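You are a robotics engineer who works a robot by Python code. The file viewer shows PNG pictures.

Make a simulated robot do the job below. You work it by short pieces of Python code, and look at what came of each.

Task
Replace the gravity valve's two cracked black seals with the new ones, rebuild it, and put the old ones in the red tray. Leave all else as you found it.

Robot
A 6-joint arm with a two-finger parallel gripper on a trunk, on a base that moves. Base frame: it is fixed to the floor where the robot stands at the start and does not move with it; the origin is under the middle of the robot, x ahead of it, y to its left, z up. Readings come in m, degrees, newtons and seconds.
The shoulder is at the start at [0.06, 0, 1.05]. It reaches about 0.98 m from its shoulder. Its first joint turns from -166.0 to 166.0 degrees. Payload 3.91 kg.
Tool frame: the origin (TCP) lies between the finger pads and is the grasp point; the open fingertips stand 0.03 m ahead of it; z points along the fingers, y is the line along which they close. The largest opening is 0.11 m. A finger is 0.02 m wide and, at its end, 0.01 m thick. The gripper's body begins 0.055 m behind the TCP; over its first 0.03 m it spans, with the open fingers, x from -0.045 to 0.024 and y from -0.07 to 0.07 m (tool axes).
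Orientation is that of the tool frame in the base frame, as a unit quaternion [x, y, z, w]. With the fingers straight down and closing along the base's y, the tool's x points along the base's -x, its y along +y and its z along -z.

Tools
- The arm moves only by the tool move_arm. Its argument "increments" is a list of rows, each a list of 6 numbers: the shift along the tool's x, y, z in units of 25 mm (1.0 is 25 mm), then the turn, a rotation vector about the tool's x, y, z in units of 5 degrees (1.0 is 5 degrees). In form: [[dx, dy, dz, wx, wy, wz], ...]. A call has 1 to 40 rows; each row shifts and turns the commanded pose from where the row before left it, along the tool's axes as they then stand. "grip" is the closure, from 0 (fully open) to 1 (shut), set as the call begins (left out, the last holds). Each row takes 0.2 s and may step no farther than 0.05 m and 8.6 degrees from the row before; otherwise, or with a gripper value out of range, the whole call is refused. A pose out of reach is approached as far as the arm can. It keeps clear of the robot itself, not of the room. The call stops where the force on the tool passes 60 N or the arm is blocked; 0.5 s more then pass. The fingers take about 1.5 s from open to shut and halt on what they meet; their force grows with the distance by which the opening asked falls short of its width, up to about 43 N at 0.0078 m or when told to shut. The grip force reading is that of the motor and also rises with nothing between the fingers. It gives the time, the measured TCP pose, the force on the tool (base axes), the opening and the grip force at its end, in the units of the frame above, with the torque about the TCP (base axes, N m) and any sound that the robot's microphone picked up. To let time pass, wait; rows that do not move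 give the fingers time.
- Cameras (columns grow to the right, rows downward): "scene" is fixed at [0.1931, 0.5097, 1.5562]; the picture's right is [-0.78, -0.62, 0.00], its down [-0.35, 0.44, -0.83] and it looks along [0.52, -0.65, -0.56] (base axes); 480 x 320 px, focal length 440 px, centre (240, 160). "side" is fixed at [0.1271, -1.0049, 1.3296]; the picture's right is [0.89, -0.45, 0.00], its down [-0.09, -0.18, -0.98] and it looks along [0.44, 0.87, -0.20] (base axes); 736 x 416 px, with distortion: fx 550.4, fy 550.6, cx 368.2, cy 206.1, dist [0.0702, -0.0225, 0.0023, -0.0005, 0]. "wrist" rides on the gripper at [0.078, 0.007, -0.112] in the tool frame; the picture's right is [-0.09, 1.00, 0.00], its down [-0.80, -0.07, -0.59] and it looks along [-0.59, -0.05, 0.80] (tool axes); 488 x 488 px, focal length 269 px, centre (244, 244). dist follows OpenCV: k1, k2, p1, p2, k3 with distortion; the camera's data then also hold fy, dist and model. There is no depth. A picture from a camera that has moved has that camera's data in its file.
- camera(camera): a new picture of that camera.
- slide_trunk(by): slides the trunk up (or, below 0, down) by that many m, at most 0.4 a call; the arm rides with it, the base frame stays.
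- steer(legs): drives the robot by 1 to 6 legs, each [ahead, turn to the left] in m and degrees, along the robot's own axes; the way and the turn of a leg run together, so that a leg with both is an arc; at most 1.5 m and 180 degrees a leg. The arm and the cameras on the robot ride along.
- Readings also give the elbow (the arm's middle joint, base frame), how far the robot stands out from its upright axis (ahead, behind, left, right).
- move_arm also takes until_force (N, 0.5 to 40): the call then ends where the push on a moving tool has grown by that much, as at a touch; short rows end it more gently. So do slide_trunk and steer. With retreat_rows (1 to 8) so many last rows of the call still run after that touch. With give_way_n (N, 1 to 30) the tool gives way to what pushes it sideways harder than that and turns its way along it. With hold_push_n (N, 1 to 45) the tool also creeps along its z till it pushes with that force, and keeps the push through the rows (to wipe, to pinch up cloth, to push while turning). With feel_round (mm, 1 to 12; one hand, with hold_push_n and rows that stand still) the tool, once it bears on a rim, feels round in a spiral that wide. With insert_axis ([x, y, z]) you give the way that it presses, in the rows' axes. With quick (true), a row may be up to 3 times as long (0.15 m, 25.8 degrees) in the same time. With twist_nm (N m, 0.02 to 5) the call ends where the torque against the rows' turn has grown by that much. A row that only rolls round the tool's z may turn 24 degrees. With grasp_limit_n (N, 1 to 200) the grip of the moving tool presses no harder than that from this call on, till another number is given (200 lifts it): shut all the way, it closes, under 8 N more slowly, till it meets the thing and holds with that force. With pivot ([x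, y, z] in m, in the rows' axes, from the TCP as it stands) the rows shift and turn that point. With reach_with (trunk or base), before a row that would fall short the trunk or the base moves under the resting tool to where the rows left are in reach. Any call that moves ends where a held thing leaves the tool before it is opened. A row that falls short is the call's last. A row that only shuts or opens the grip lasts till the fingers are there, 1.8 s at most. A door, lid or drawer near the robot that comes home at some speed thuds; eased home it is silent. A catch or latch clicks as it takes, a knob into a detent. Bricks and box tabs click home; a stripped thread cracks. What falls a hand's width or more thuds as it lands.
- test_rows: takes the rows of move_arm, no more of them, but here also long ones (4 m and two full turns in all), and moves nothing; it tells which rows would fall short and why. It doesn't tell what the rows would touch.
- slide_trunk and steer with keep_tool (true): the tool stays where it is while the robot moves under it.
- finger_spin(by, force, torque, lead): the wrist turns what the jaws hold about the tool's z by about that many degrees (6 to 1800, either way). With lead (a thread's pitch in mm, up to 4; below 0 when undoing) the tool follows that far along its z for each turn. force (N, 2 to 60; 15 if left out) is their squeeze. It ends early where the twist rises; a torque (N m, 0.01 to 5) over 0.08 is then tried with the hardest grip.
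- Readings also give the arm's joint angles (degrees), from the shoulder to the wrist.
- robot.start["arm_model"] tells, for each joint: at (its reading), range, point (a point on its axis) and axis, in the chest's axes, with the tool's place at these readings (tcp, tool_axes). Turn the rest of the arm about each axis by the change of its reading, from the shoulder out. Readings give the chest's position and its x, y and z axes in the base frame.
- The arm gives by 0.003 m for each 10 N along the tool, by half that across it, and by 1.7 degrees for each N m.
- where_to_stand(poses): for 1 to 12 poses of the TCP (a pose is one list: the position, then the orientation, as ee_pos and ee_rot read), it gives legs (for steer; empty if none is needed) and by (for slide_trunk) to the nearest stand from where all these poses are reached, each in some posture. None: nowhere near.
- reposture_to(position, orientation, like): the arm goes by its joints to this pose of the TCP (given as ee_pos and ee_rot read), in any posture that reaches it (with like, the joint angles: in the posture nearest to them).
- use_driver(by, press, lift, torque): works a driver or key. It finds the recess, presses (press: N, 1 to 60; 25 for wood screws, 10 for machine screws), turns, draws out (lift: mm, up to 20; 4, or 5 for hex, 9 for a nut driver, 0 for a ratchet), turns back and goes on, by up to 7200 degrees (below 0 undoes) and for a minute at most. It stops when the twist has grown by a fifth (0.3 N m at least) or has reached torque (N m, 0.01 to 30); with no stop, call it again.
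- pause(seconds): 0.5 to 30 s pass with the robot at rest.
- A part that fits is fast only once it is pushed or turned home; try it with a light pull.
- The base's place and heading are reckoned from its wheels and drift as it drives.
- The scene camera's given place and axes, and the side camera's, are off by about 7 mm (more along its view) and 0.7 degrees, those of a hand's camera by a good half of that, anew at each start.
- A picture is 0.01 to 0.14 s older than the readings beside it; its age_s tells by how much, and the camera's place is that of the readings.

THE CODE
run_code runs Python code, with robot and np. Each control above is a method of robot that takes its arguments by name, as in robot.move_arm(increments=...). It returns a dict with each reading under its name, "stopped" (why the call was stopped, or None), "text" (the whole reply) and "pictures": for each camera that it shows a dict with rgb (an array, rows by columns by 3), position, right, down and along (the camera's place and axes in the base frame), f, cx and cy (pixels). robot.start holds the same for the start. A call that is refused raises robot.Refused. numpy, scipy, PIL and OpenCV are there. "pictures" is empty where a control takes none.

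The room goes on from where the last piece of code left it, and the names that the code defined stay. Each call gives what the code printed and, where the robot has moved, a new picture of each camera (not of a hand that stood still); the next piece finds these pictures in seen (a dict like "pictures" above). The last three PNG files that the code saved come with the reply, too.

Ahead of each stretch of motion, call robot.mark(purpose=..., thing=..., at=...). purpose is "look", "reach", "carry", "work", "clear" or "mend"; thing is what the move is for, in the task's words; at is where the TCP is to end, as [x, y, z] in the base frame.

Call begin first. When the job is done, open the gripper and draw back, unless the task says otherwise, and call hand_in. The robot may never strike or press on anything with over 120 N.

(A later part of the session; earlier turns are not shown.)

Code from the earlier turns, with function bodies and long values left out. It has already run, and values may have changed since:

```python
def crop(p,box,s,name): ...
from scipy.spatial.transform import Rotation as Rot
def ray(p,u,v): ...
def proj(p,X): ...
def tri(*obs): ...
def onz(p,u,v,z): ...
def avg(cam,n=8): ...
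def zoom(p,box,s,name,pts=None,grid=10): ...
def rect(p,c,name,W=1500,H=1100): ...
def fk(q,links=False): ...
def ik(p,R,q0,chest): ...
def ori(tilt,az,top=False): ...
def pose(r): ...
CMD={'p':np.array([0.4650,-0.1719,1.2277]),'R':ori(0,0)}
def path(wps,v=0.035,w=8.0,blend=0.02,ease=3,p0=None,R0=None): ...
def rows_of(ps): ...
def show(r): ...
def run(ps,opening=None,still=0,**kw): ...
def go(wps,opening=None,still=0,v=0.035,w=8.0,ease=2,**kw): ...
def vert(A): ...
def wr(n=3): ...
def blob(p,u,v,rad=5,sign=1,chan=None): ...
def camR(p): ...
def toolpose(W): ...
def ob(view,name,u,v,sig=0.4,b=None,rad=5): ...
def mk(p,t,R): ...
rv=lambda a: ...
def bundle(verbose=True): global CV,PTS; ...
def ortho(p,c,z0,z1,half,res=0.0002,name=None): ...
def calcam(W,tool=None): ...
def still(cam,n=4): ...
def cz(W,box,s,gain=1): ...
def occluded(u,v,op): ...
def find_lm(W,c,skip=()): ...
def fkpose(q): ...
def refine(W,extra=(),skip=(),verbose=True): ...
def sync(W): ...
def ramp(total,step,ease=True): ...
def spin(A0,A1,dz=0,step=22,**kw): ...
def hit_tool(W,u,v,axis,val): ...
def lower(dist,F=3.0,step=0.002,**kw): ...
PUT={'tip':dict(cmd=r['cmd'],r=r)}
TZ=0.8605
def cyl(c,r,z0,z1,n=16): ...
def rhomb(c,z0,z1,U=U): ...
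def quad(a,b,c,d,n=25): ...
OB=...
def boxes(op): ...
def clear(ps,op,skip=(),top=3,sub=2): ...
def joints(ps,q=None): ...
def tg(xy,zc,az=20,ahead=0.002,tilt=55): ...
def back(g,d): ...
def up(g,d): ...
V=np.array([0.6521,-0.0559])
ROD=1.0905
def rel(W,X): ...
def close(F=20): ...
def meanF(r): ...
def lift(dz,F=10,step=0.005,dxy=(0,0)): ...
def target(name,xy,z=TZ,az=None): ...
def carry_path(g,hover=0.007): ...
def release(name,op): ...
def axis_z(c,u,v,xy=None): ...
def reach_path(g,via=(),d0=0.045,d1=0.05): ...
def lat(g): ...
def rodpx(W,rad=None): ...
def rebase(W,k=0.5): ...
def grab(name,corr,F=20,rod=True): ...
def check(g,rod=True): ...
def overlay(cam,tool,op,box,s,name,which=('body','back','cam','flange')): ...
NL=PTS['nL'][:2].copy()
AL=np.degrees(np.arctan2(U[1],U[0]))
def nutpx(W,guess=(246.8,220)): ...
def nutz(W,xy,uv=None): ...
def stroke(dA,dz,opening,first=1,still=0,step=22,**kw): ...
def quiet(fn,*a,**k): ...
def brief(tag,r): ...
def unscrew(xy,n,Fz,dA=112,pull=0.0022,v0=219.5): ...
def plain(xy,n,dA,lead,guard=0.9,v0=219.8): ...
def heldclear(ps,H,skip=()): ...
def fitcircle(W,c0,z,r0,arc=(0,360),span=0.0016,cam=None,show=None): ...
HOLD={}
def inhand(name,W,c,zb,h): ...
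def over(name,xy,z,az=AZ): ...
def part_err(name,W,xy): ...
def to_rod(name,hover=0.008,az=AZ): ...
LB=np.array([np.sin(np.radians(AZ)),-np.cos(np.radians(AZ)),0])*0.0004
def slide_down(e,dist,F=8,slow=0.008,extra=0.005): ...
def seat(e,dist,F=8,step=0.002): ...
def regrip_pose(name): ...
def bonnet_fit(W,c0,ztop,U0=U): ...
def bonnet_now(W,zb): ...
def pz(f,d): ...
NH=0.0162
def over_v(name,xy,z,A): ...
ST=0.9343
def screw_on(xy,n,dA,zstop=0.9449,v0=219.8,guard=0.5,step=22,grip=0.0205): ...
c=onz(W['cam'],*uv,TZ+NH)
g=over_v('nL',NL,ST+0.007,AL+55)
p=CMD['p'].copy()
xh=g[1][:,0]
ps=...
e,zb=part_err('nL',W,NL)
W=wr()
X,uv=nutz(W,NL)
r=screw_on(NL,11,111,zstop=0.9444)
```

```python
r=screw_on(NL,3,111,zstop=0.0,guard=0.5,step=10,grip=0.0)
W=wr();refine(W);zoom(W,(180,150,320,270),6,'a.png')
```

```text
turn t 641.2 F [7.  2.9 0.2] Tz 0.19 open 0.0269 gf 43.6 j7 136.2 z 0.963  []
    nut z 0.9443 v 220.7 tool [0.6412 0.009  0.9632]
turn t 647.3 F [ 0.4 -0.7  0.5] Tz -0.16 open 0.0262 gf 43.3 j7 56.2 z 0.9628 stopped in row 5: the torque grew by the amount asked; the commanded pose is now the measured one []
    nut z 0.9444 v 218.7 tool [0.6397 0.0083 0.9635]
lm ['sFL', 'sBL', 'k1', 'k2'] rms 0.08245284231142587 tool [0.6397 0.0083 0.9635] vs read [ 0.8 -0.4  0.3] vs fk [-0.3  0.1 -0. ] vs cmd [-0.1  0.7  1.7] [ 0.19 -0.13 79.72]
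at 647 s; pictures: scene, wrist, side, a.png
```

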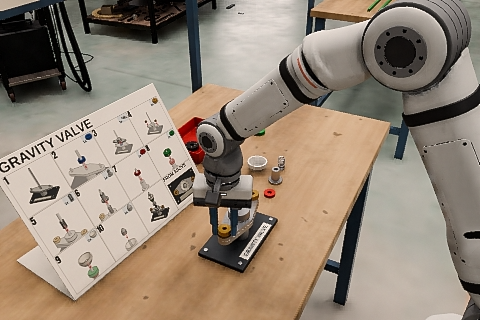

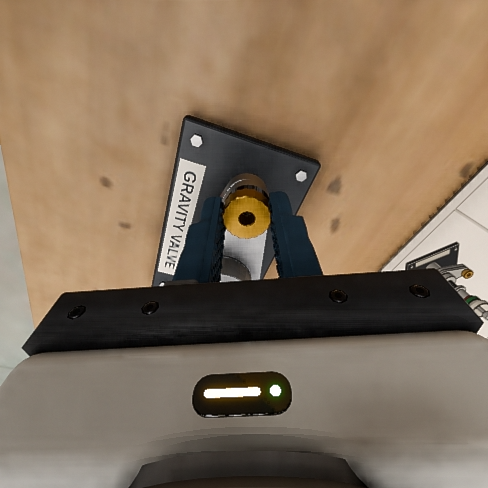

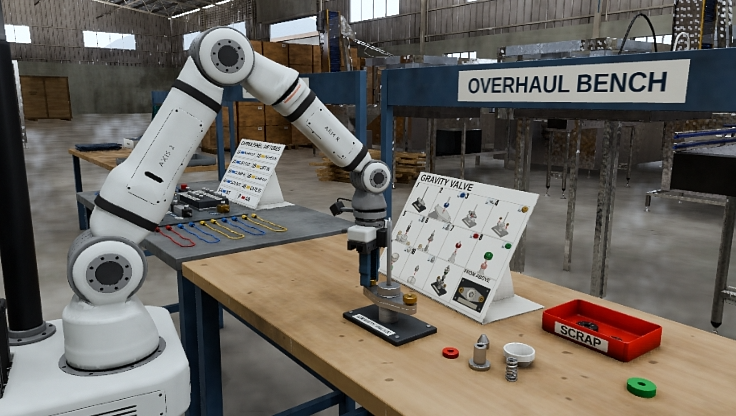

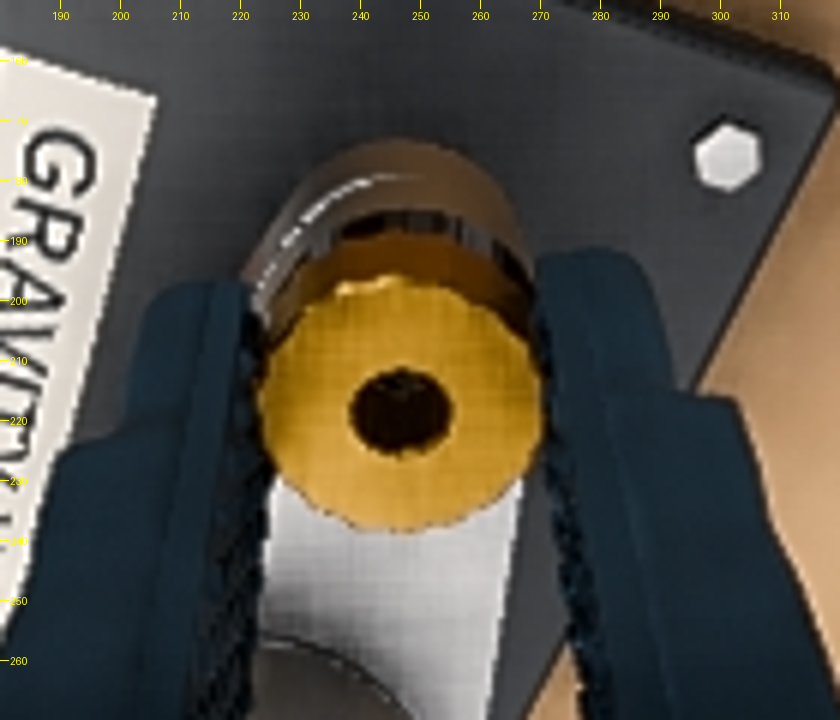

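```python
sync(W)
robot.mark(purpose='clear',thing="left brass nut",at=list(CMD['p']))
r=run([],opening=0.040,still=1)
CMD['R']=Rot.from_matrix([CMD['R'],pose(r)[1]]).mean().as_matrix()
OB['nL']=cyl(NL,0.0135,0.93,0.944)
g=regrip_pose('spring');p=CMD['p'].copy();xh=CMD['R'][:,0]
wps=[(p+xh*0.006+[0,0,0.028],vert(120),0.014),([0.58,0.035,1.01],vert(85)),([0.535,-0.08,1.03],ori(10,40,True)),([0.60,-0.27,1.0],ori(40,22,True)),back(g,0.055),(g[0],g[1],0.018)]
ps=path(wps,v=0.042,ease=3);clear(ps,0.040,top=5);joints(ps)
```

```text
t 647.8 p [0.6395 0.009  0.9625] dp_mm [-0.2  0.7 -1. ] dR [-0.05  0.02  0.07] F [0.4, 0.2, 0.1] T [0.02, 0.01, 0.02] open 0.0406 gf 0.0 q [-0.9, 25.5, 0.0, 107.9, 0.3, 46.6, 56.2] stopped None
   | mean force: [0.09, -0.21, 0.12]
   | joints allow a turn about the tool's z of: [110.0, -220.0]
clear [('table_f', np.float64(4.5), 'ftip1', 26), ('nL', np.float64(6.7), 'ftip1', 1), ('bonnet', np.float64(6.7), 'ftip-1', 0), ('spring', np.float64(9.4), 'ftip1', 25), ('rod', np.float64(10.5), 'back', 0), ('sleeve', np.float64(12.3), 'ftip-1', 26), ('flange', np.float64(15.2), 'ftip-1', 0)] rows 27
q min [-4.  7.  0. 90.  0. 38. 57.] max [ 45.  49.   0. 124.  72.  50. 113.] end [42. 49.  0. 90. 72. 44. 59.] maxstep 11.0 err 0.0
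at 648 s; pictures: scene, wrist, side
```

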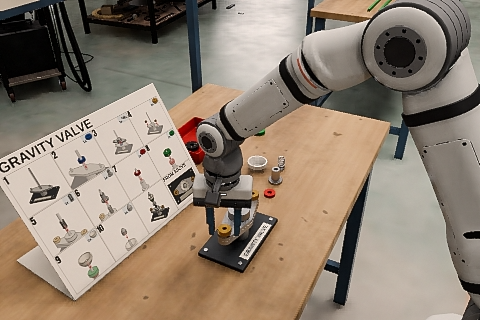

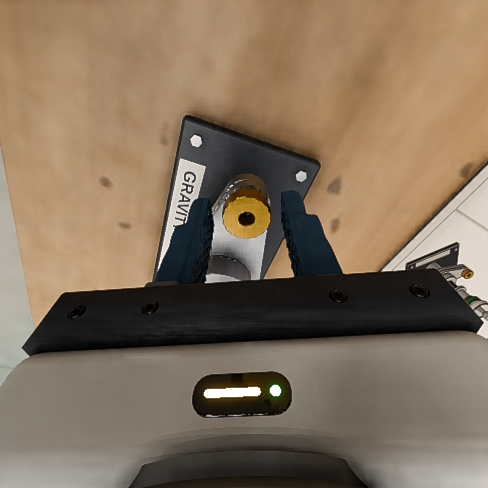

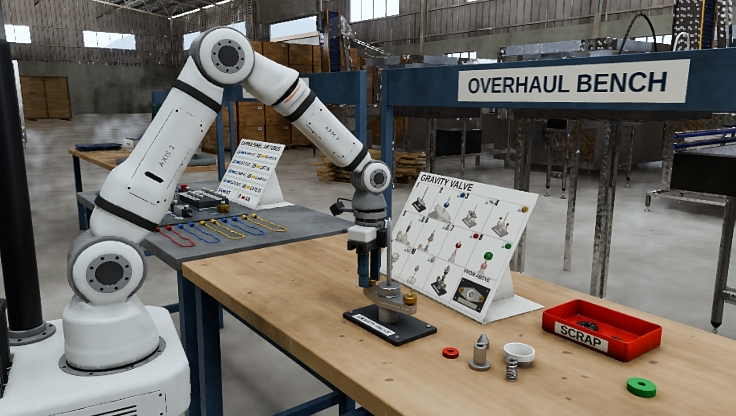

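```python
wps[-1]=(g[0]+[0,0,0.001],g[1],0.018);ps=path(wps,v=0.042,ease=3)
robot.mark(purpose='reach',thing="valve's spring",at=list(g[0]))
r=run(ps,opening=0.040)
W=wr();refine(W)
SH=0.0365
Wp=PUT['spring']['W'];c0,_=fitcircle(Wp,onz(Wp['cam'],245.5,209,TZ+SH),TZ+SH,0.0094,arc=(-90,90),span=0.001)
c,_=fitcircle(W,c0,TZ+SH,0.0094,arc=(-90,90),span=0.0016)
e=(W['tool'][0]-[*c,0])-(Wp['tool'][0]-[*c0,0]);f,l=lat(g);print('err',e@f,e@l,e[2])
zoom(W,(190,170,310,270),7,'a.png',pts=proj(W['cam'],[[*c,TZ+SH],[*c,TZ]]))
```

```text
t 653.7 p [ 0.7187 -0.3458  0.8935] dp_mm [-0.2  1.1 -0.3] dR [-0.04  0.18 -0.01] F [0.4, -0.6, 0.2] T [0.0, 0.0, -0.01] open 0.0406 gf 0.1 q [42.3, 48.6, 0.0, 90.1, 71.9, 43.9, 59.3] stopped None
   | joints allow a turn about the tool's z of: [110.0, -230.0]
lm ['k6', 'k7'] rms 0.09347289000877929 tool [ 0.7185 -0.3462  0.8938] vs read [-0.1 -0.1  0.2] vs fk [-0.9 -0.2  1. ] vs cmd [-0.4  0.7 -0. ] [-0.01  0.13  0.04]
circle [ 0.7316 -0.3417] r mm 8.66 med res 0.06
circle [ 0.7314 -0.3414] r mm 8.68 med res 0.05
err -7.164365398358909e-05 0.0004275888340429943 0.0009701495222992351
at 654 s; pictures: scene, wrist, side, a.png
```

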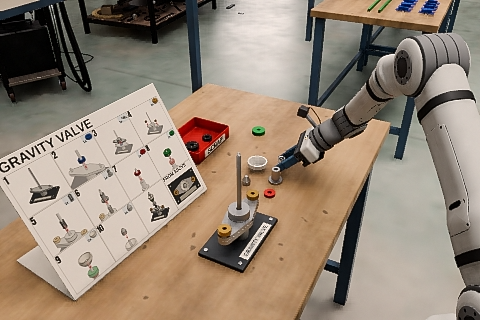

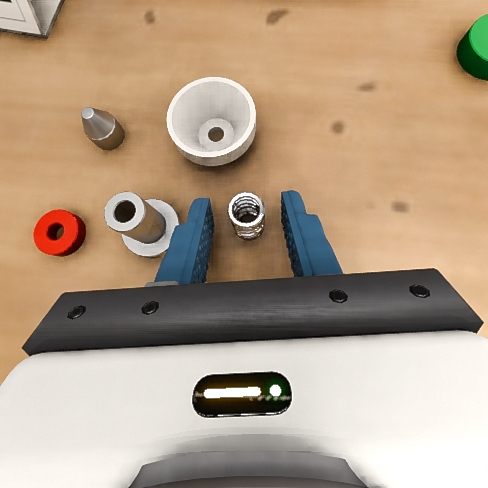

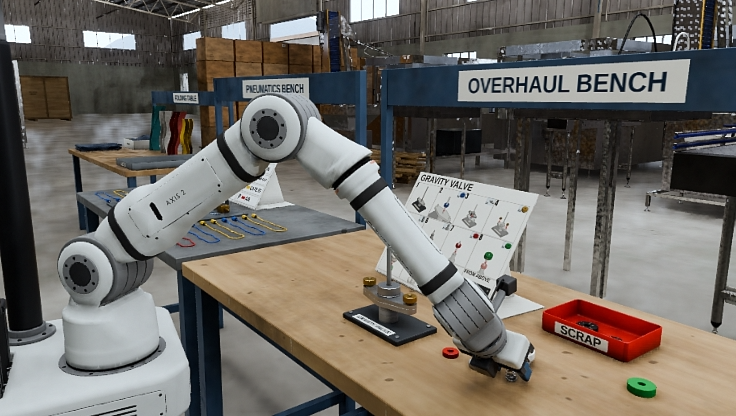

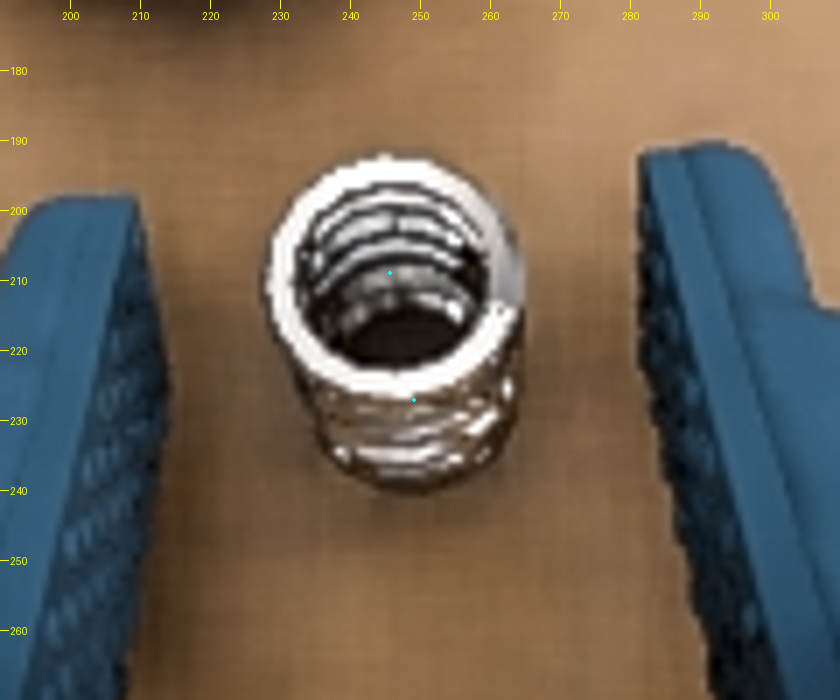

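```python
import inspect
close(15)
W=wr();refine(W)
r=fitcircle(W,c,TZ+SH,0.0094,arc=(-90,90))
print(r)
zoom(W,(170,150,330,310),5,'sp.png',[])
```

```text
t 655.7 p [ 0.7188 -0.3461  0.8931] dp_mm [-0.1  0.8 -0.7] dR [ 0.06 -0.06  0.15] F [-0.1, 0.8, 0.9] T [0.01, -0.03, 0.02] open 0.0185 gf 11.9 q [42.4, 48.7, 0.0, 90.0, 72.0, 44.0, 59.2] stopped None
   | mean force: [-0.22, 0.03, -0.01]
   | joints allow a turn about the tool's z of: [110.0, -230.0]
lm ['k6', 'k7'] rms 0.10414678362500547 tool [ 0.7188 -0.3466  0.8933] vs read [-0.2 -0.1  0.1] vs fk [-0.5  0.4  0.8] vs cmd [-0.1  0.3 -0.5] [ 0.09 -0.02  0.14]
circle [ 0.7315 -0.3414] r mm 8.74 med res 0.08
(array([ 0.7315, -0.3414]), np.float64(0.008742603704988585))
at 656 s; pictures: scene, wrist, side, sp.png
```

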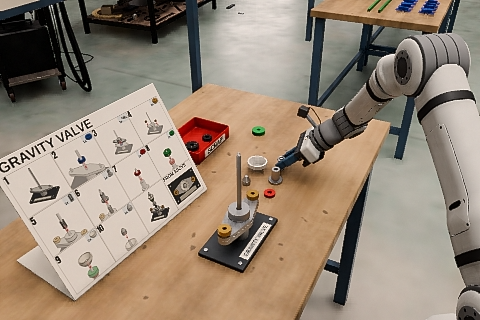

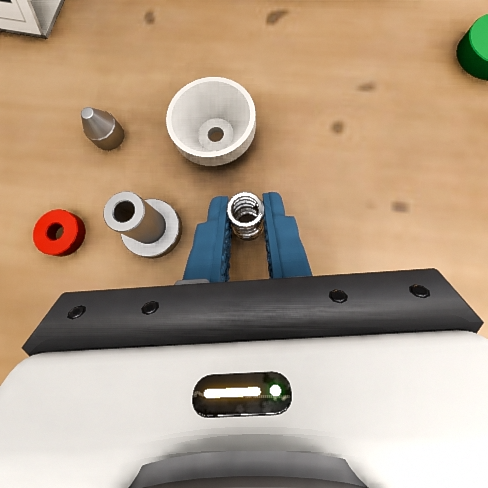

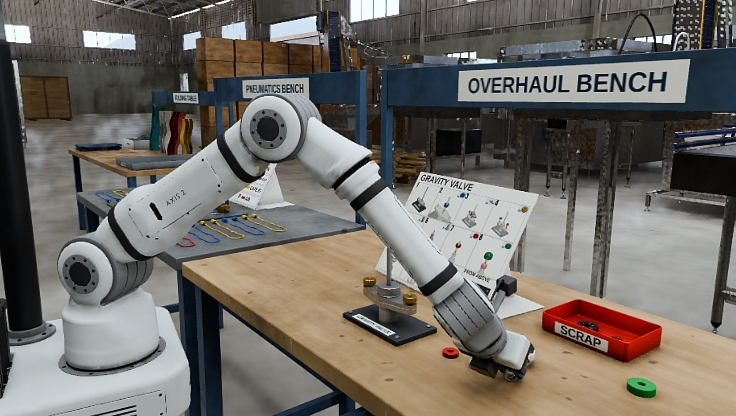

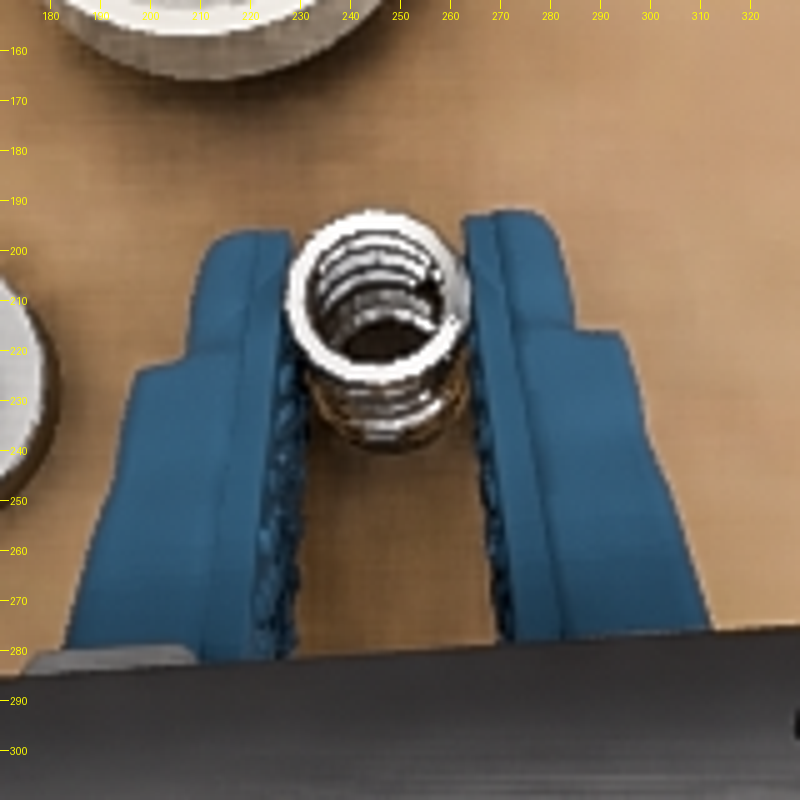

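```python
c=r[0]
inhand('spring',W,c,TZ,SH)
print(OB)
del OB['spring']
g,ps=to_rod('spring')
print(len(ps),g[0]); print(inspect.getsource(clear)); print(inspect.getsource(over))
print(clear(ps,0.0185))
print(joints(ps))
for p,R in ps: 
    X=p+R@HOLD['spring']['b']; print(p.round(3),X.round(3), round(np.linalg.norm(X[:2]-V),3))
```

```text
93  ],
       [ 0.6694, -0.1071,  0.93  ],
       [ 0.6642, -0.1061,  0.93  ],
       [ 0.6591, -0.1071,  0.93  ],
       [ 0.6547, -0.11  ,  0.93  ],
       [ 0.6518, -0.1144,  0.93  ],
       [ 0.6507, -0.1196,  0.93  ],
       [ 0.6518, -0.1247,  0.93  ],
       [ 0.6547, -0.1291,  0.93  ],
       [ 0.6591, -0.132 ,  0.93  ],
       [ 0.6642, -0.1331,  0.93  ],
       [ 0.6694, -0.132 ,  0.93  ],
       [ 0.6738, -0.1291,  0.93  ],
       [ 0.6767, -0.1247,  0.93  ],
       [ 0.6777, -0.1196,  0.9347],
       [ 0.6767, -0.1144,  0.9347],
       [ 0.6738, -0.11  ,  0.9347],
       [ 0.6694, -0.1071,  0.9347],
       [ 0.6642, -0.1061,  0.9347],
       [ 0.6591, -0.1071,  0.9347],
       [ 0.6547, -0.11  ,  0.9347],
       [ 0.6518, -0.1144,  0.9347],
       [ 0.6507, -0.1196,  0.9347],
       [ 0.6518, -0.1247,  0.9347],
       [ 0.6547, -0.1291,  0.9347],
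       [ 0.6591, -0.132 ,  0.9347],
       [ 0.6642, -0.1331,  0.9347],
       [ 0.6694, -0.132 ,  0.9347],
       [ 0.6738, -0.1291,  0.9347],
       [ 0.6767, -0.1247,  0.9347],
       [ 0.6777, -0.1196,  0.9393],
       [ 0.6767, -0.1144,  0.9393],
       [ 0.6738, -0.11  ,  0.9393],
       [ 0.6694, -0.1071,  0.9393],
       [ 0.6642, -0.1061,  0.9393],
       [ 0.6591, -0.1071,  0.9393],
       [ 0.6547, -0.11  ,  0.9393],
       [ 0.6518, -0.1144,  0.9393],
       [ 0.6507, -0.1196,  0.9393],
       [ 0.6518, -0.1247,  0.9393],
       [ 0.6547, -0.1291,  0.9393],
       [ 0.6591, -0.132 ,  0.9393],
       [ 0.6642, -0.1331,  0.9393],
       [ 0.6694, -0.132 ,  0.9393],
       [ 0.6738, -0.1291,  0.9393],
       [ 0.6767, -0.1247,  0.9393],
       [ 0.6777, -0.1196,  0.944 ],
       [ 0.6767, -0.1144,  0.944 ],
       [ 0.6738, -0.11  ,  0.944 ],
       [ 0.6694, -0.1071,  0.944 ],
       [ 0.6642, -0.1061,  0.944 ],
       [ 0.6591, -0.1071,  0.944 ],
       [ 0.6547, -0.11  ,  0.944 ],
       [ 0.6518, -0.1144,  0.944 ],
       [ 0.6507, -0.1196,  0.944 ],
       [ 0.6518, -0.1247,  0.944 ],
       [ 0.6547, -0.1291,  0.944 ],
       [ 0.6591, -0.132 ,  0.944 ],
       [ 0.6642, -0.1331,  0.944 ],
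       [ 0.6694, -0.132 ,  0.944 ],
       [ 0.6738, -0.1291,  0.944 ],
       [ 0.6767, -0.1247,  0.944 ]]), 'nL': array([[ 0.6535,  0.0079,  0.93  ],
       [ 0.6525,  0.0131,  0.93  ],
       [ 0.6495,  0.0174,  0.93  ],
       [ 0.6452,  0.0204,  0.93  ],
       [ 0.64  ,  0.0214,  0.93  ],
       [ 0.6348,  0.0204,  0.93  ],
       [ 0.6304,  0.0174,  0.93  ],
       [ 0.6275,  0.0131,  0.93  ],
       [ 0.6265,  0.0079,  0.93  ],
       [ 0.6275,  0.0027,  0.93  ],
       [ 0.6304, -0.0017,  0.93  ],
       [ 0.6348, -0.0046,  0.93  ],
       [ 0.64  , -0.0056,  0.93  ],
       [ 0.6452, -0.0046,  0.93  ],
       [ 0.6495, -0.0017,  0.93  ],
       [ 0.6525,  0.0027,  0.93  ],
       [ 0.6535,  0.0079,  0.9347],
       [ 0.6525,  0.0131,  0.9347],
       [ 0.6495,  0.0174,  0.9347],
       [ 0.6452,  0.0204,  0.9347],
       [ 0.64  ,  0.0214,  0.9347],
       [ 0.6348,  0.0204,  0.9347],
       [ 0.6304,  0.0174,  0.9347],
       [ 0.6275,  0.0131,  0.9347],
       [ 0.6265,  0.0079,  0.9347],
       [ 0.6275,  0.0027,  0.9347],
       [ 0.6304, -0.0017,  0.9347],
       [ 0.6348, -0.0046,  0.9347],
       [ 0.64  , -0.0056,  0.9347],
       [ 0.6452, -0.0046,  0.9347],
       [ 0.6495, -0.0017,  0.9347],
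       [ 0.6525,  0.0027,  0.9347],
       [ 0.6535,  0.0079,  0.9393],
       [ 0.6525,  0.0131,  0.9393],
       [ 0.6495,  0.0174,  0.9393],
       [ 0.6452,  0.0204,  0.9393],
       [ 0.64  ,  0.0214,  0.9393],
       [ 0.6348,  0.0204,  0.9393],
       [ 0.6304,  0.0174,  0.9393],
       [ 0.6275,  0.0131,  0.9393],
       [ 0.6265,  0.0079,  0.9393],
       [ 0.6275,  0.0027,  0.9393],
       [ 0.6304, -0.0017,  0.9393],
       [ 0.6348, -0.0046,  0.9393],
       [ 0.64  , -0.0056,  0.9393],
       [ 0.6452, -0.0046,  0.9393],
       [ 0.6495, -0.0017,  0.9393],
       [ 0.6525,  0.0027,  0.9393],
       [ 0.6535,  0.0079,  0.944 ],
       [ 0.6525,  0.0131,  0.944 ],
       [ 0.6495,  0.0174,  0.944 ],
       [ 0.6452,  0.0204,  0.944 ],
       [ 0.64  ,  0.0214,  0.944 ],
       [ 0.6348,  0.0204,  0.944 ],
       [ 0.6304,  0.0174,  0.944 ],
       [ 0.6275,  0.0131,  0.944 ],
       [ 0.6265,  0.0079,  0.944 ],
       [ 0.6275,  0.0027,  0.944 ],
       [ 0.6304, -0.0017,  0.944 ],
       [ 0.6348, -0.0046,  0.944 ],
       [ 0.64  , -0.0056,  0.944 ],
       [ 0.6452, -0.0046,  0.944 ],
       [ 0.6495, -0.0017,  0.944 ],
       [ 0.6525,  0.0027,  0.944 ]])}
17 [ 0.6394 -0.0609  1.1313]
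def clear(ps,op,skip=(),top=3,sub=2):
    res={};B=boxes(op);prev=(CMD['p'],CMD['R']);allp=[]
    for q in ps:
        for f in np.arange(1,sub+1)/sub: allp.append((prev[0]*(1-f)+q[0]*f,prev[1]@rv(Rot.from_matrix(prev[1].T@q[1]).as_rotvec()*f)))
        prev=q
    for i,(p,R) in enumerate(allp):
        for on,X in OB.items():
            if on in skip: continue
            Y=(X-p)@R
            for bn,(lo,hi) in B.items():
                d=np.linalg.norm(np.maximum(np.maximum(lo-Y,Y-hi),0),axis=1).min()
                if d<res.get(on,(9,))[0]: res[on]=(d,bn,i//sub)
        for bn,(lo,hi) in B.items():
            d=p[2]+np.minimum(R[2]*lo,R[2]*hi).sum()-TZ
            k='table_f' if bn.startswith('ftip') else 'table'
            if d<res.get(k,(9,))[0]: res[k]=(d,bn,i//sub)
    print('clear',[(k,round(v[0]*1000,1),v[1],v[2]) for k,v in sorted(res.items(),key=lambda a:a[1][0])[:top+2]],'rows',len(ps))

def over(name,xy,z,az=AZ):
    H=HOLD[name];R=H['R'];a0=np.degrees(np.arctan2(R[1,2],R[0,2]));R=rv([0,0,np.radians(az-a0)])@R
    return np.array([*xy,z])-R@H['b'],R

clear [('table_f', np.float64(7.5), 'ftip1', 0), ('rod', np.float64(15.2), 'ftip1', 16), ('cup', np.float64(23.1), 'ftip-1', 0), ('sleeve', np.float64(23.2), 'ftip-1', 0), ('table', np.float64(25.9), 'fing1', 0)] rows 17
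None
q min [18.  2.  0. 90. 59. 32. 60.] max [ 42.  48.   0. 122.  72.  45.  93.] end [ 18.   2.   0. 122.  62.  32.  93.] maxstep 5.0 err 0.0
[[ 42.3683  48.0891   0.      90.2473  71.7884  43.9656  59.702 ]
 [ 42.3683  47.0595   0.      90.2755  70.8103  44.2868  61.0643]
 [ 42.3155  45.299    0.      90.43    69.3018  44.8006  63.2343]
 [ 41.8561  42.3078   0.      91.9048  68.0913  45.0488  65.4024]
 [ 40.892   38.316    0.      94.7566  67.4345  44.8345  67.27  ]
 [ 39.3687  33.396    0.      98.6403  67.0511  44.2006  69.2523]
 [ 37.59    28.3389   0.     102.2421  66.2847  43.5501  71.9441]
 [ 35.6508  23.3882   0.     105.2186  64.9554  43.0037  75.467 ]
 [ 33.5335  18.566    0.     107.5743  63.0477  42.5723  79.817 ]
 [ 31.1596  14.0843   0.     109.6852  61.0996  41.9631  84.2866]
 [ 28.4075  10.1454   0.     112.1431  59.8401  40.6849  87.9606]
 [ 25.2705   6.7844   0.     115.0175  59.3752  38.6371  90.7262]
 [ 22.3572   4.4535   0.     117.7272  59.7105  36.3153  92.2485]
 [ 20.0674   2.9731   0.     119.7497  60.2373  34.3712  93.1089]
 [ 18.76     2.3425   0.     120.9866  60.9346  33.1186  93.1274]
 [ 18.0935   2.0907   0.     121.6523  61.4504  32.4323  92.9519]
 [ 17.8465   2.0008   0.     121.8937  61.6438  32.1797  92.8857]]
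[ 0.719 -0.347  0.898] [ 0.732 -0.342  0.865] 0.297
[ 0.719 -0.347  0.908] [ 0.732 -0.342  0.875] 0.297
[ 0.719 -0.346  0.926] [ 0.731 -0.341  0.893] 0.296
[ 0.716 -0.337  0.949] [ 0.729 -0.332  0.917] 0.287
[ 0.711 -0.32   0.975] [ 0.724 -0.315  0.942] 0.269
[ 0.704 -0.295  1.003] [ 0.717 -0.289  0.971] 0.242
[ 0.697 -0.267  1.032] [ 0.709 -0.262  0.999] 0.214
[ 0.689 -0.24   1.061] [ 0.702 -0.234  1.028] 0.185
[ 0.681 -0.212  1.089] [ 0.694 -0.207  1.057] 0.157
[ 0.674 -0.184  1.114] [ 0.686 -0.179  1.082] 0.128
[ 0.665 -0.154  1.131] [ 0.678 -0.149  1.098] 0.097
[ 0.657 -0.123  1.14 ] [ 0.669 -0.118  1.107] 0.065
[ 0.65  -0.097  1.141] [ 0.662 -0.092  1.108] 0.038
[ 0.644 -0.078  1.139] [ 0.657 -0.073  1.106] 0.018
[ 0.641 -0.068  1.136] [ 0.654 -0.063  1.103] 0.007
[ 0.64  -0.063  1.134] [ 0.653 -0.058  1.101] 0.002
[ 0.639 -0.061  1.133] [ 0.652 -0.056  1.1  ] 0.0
at 656 s; pictures: none, as the robot has not moved
```

```python
robot.mark(purpose='carry',thing='spring',at=[float(g[0][0]),float(g[0][1]),float(g[0][2]-(ROD+0.008-0.9475))])
run(ps)
W=wr();refine(W);e,zb=part_err('spring',W,V)
zoom(W,(170,150,330,310),5,'sp.png',[proj(W['cam'],np.array([*V,ROD]))] if False else [])
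print(proj(W['cam'],np.array([[*V,ROD]])))
```

```text
t 659.4 p [ 0.6381 -0.0612  1.1323] dp_mm [-1.3 -0.3 -1. ] dR [ 0.17 -0.04  0.19] F [0.5, -0.5, 0.5] T [0.02, -0.02, 0.02] open 0.0186 gf 11.6 q [18.0, 2.1, 0.0, 121.9, 61.9, 32.4, 92.5] stopped None
   | joints allow a turn about the tool's z of: [80.0, -260.0]
lm ['k4', 'k5', 'k6', 'k7'] rms 0.05669252818945758 tool [ 0.6387 -0.062   1.1327] vs read [ 0.1 -0.3  0.1] vs fk [-0.6 -0.8 -0. ] vs cmd [-0.7 -1.1 -0.6] [ 0.11 -0.07  0.07]
spring bottom at [ 0.6515 -0.0569  1.0999] xy err mm [-0.6 -1. ] lean deg [-0.04 -0.02]
[[248.1238 229.4519]]
at 659 s; pictures: scene, wrist, side, sp.png
```

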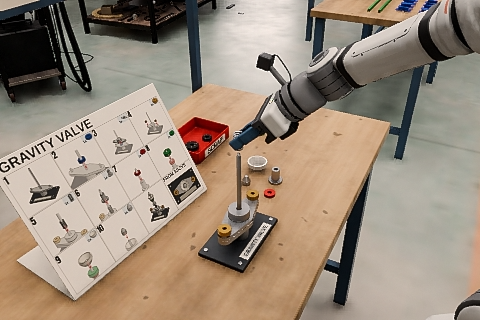

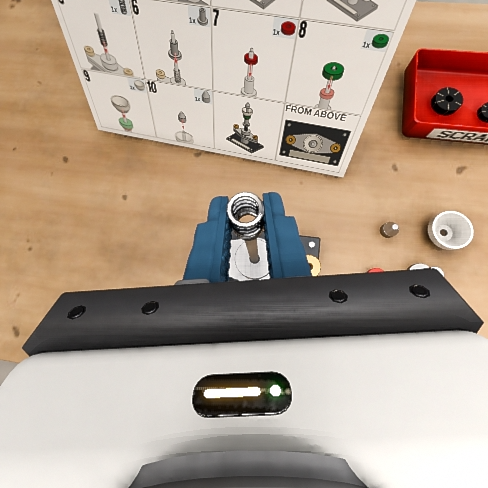

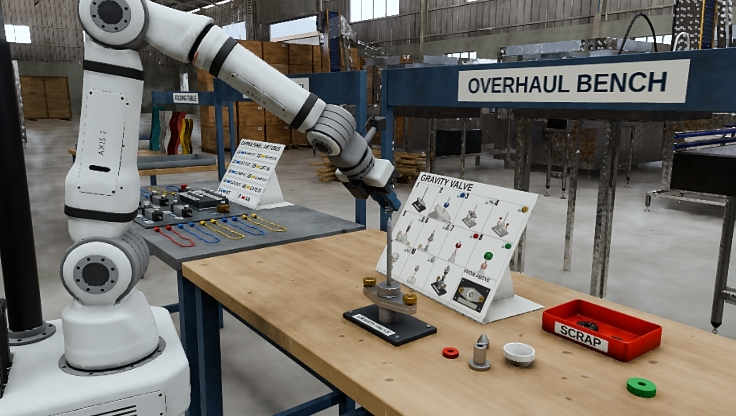

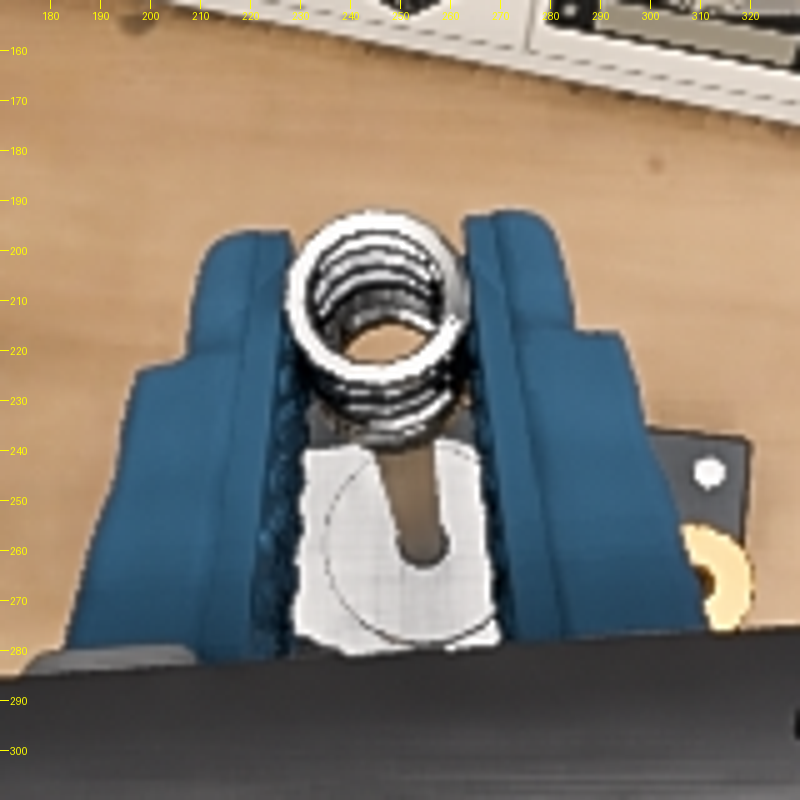

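```python
rebase(W,1.0)
r=slide_down(e*0.8-LB*0.5, zb-0.9475, 8)
W=wr();refine(W);e,zb=part_err('spring',W,V)
zoom(W,(170,150,330,310),5,'sp.png',[])
```

```text
t 667.4 p [ 0.6393 -0.0604  0.9804] dp_mm [-0.   1.   4.1] dR [ 0.24 -0.44  0.2 ] F [0.0, 0.2, 1.4] T [-0.01, -0.01, 0.01] open 0.0186 gf 12.2 q [18.0, 17.9, 0.0, 131.5, 106.2, 29.7, 41.7] stopped stopped in row 28: the force on the tool changed by as much as was asked; the commanded pose now lies on the row's line, as far along as the tool got
   | joints allow a turn about the tool's z of: [130.0, -210.0]
   | stopped in row 28: the force on the tool changed by as much as was asked; the commanded pose now lies on the row's line, as far along as the tool got
   rows 28
lm ['sBL', 'sBR', 'k4', 'k6'] rms 0.10407082404934295 tool [ 0.6391 -0.0608  0.9809] vs read [0.2 0.3 0. ] vs fk [-0.4 -0.1  0.3] vs cmd [-0.2  0.6  0.4] [ 0.23 -0.41  0.15]
spring bottom at [ 0.6521 -0.0556  0.9482] xy err mm [-0.   0.3] lean deg [-0.38 -0.14]
at 667 s; pictures: scene, wrist, side, sp.png
```

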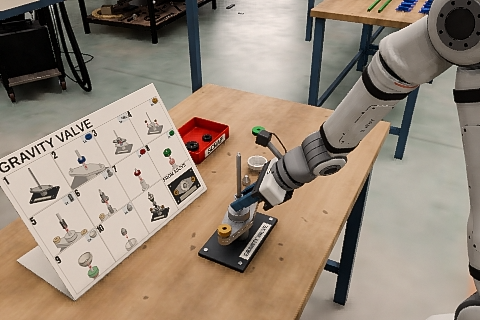

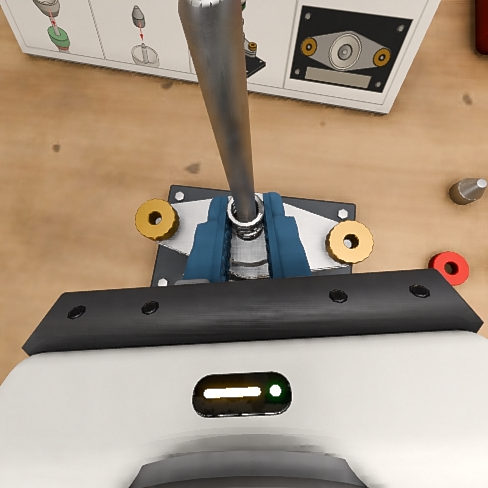

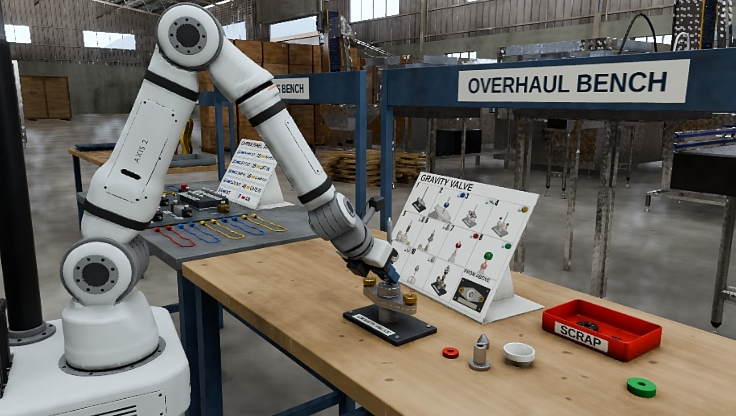

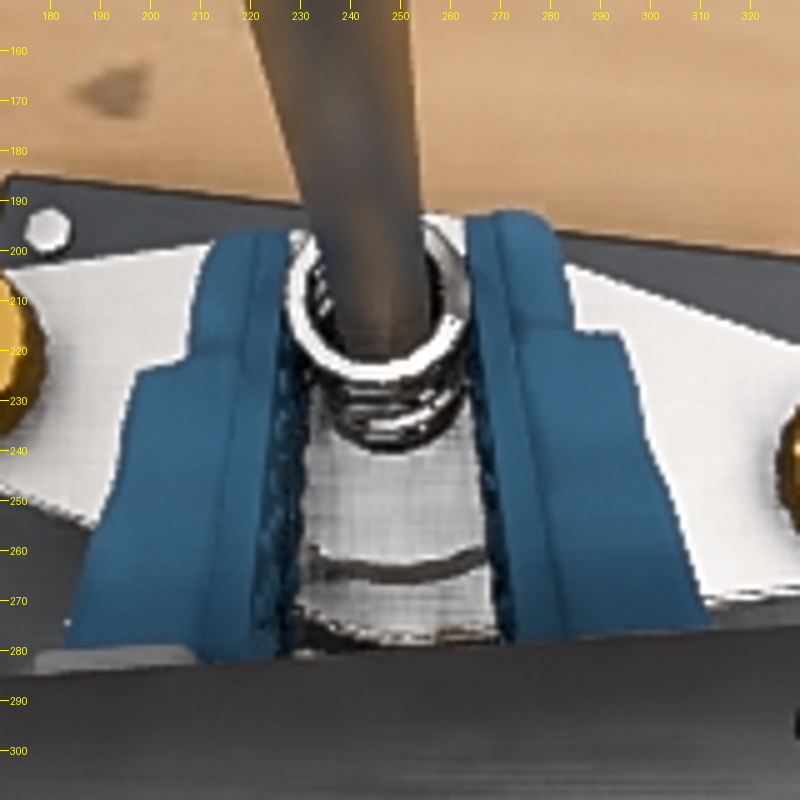

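```python
print(list(OB.keys()))
def cyl(c,r,z0,z1,n=16,dz=0.005):
    an=np.linspace(0,2*np.pi,n,endpoint=False);zs=np.linspace(z0,z1,max(2,int((z1-z0)/dz)+1))
    return np.array([[c[0]+r*np.cos(a),c[1]+r*np.sin(a),z] for z in zs for a in an])
OB['spring']=cyl(V,0.0094,0.9475,0.984)
g=regrip_pose('sleeve');print(g[0],PUT['sleeve'].keys())
ps=reach_path(g,via=[([0.595,-0.10,1.02],None),([0.635,-0.23,0.985],None)],d0=0.045,d1=0.05)
clear(ps,0.040,top=5);joints(ps)
for p,R in ps: print(p.round(3))
```

```text
['rod', 'flange', 'tip', 'card', 'plate', 'tray', 'cup', 'red', 'sleeve', 'studs', 'old1', 'green', 'bonnet', 'nR', 'nL']
[ 0.701  -0.2868  0.9009] dict_keys(['cmd', 'r', 'Wh', 'W'])
clear [('sleeve', np.float64(5.7), 'ftip1', 14), ('bonnet', np.float64(6.6), 'ftip1', 0), ('spring', np.float64(10.2), 'ftip-1', 2), ('table_f', np.float64(12.1), 'ftip1', 14), ('rod', np.float64(14.3), 'ftip-1', 3), ('red', np.float64(15.8), 'ftip-1', 14), ('cup', np.float64(19.8), 'ftip1', 14)] rows 15
q min [ 18.  11.   0. 101.  75.  29.  43.] max [ 41.  42.   0. 133. 105.  41.  56.] end [ 39.  42.   0. 101.  77.  39.  55.] maxstep 5.0 err 0.0
[ 0.637 -0.062  0.983]
[ 0.632 -0.064  0.991]
[ 0.623 -0.068  1.003]
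[ 0.612 -0.08   1.013]
[ 0.606 -0.102  1.016]
[ 0.608 -0.134  1.01 ]
[ 0.617 -0.171  1.001]
[ 0.629 -0.207  0.989]
[ 0.642 -0.241  0.974]
[ 0.655 -0.27   0.955]
[ 0.669 -0.288  0.937]
[ 0.682 -0.293  0.921]
[ 0.692 -0.29   0.91 ]
[ 0.699 -0.288  0.903]
[ 0.701 -0.287  0.901]
at 667 s; pictures: none, as the robot has not moved
```

```python
robot.mark(purpose='clear',thing='spring',at=[float(x) for x in ps[2][0]])
run([],opening=0.040,still=1)
robot.mark(purpose='reach',thing='sleeve',at=[float(x) for x in g[0]])
run(ps)
W,e=check(g,rod=False)
zoom(W,(170,150,330,310),5,'sl.png',[])
zoom(PUT['sleeve']['W'],(170,150,330,310),5,'sl0.png',[])
```

```text
t 668.1 p [ 0.6394 -0.0604  0.9801] dp_mm [ 0.1  1.  -0.4] dR [ 0.16 -0.3   0.04] F [0.2, -1.0, 0.2] T [0.0, -0.01, 0.01] open 0.0404 gf 0.1 q [18.0, 17.9, 0.0, 131.5, 106.3, 29.7, 41.7] stopped None
   | mean force: [0.06, -0.65, 0.12]
   | joints allow a turn about the tool's z of: [130.0, -210.0]
t 671.5 p [ 0.7012 -0.2856  0.9012] dp_mm [0.2 1.2 0.3] dR [ 0.17 -0.15  0.27] F [0.3, -0.3, 0.9] T [0.01, -0.04, 0.02] open 0.0404 gf 0.0 q [38.6, 42.4, 0.0, 101.2, 77.4, 39.5, 54.7] stopped None
   | joints allow a turn about the tool's z of: [110.0, -220.0]
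lm ['sBR', 'k6', 'k7'] rms 0.11760044731298573 tool [ 0.7011 -0.2866  0.9015] vs read [-0.3  0.1  0.3] vs fk [-0.6  0.2  1.5] vs cmd [0.1 0.2 0.6] [ 0.2  -0.13  0.11]
err fwd,left,up mm [0.2 0.1 0.6]
at 671 s; pictures: scene, wrist, side, sl.png, sl0.png
```

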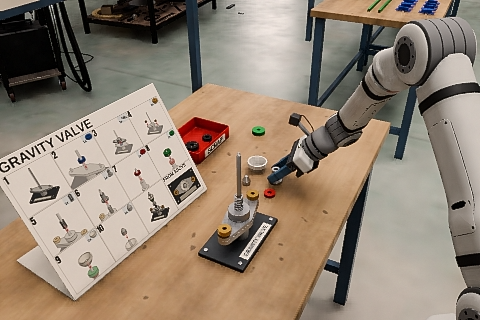

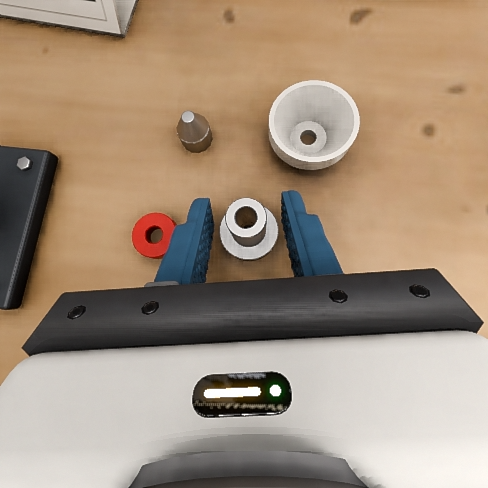

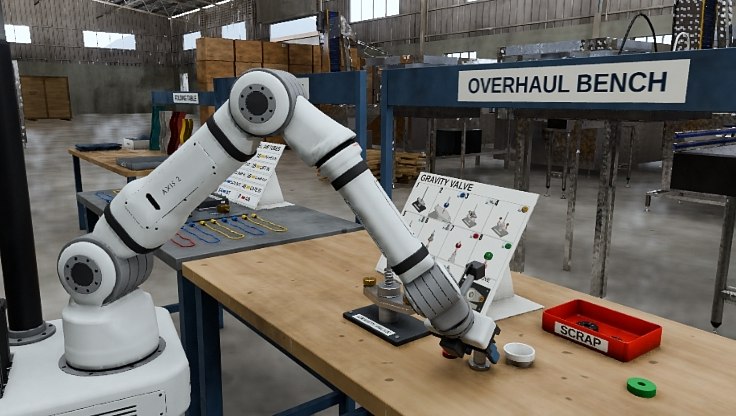

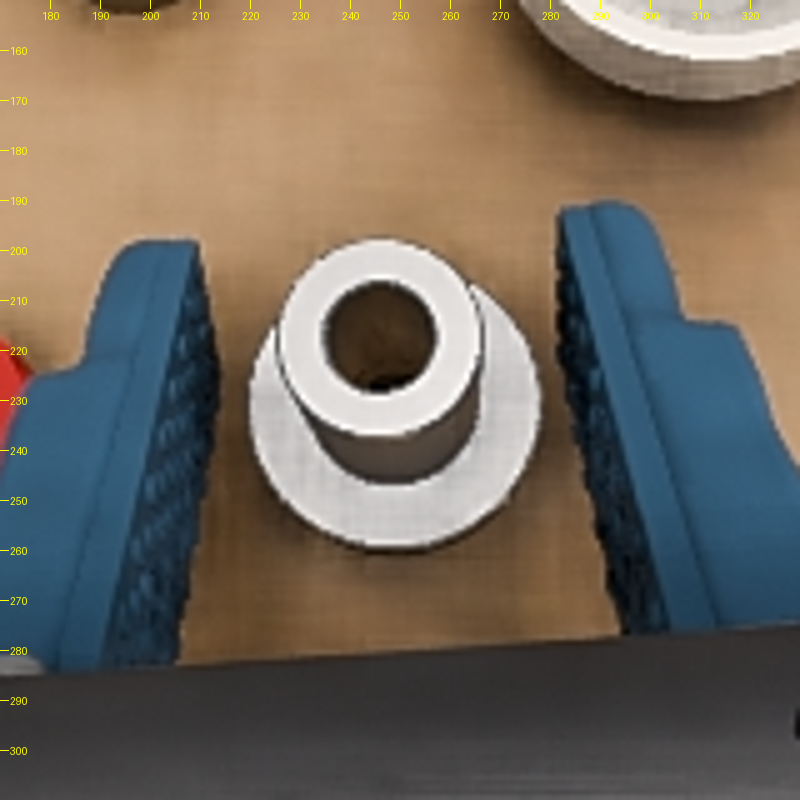

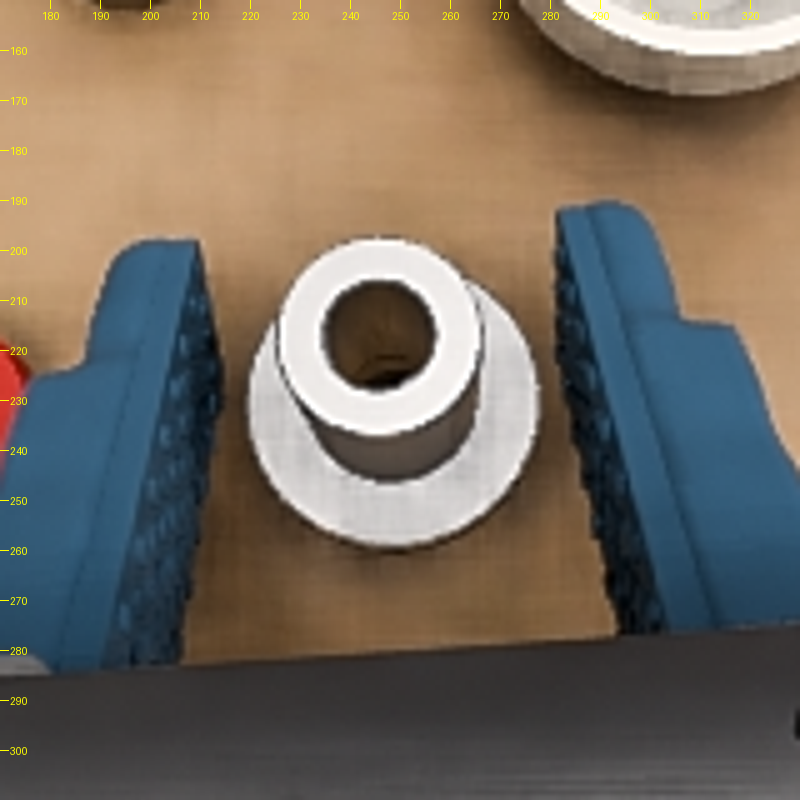

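```python
close(25)
W=wr();refine(W)
c0=onz(W['cam'],245.8,217,TZ+0.039)[:2]
c,rr=fitcircle(W,c0,TZ+0.039,0.0059)
c2,rr=fitcircle(W,c,TZ+0.039,0.0108,arc=(120,240))
inhand('sleeve',W,c,TZ,0.039)
del OB['sleeve']
g,ps=to_rod('sleeve')
clear(ps,0.0212);joints(ps)
for p,R in ps: 
    X=p+R@HOLD['sleeve']['b']; print(X.round(3), round(np.linalg.norm(X[:2]-V),3))
zoom(W,(170,150,330,310),5,'sl.png',[])
```

```text
t 672.8 p [ 0.7018 -0.2871  0.8993] dp_mm [ 0.8 -0.3 -1.6] dR [ 0.17 -0.15  0.27] F [-1.0, 0.4, 0.6] T [-0.01, 0.01, -0.04] open 0.0209 gf 25.7 q [38.6, 42.5, 0.0, 101.1, 77.3, 39.5, 54.7] stopped None
   | mean force: [0.15, 0.03, 0.22]
   | joints allow a turn about the tool's z of: [110.0, -220.0]
lm ['k6', 'k7'] rms 0.1873935839083872 tool [ 0.7018 -0.2874  0.8999] vs read [-0.2  0.5  0.4] vs fk [-0.1 -0.3  0.5] vs cmd [ 0.9 -0.5 -1. ] [ 0.15 -0.22  0.21]
circle [ 0.7116 -0.2835] r mm 5.97 med res 0.04
circle [ 0.7116 -0.2835] r mm 10.43 med res 0.04
sleeve bottom in tool [-0.0205  0.0001  0.0352]
clear [('table_f', np.float64(14.0), 'ftip1', 0), ('rod', np.float64(21.5), 'ftip1', 15), ('cup', np.float64(22.9), 'ftip1', 0), ('red', np.float64(25.3), 'ftip-1', 0), ('table', np.float64(33.1), 'fing1', 0)] rows 16
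q min [ 17.   2.   0. 101.  54.  33.  56.] max [ 39.  42.   0. 120.  77.  42. 100.] end [ 17.   2.   0. 120.  55.  33. 100.] maxstep 6.0 err 0.0
[ 0.711 -0.283  0.865] 0.235
[ 0.711 -0.283  0.876] 0.235
[ 0.71  -0.282  0.894] 0.234
[ 0.709 -0.275  0.919] 0.227
[ 0.705 -0.262  0.948] 0.213
[ 0.7   -0.242  0.981] 0.192
[ 0.694 -0.22   1.014] 0.169
[ 0.689 -0.198  1.048] 0.147
[ 0.683 -0.175  1.078] 0.123
[ 0.676 -0.148  1.097] 0.095
[ 0.668 -0.119  1.107] 0.065
[ 0.662 -0.093  1.108] 0.038
[ 0.657 -0.073  1.106] 0.018
[ 0.654 -0.063  1.103] 0.007
[ 0.653 -0.058  1.101] 0.002
[ 0.652 -0.056  1.1  ] 0.0
at 673 s; pictures: scene, wrist, side, sl.png
```

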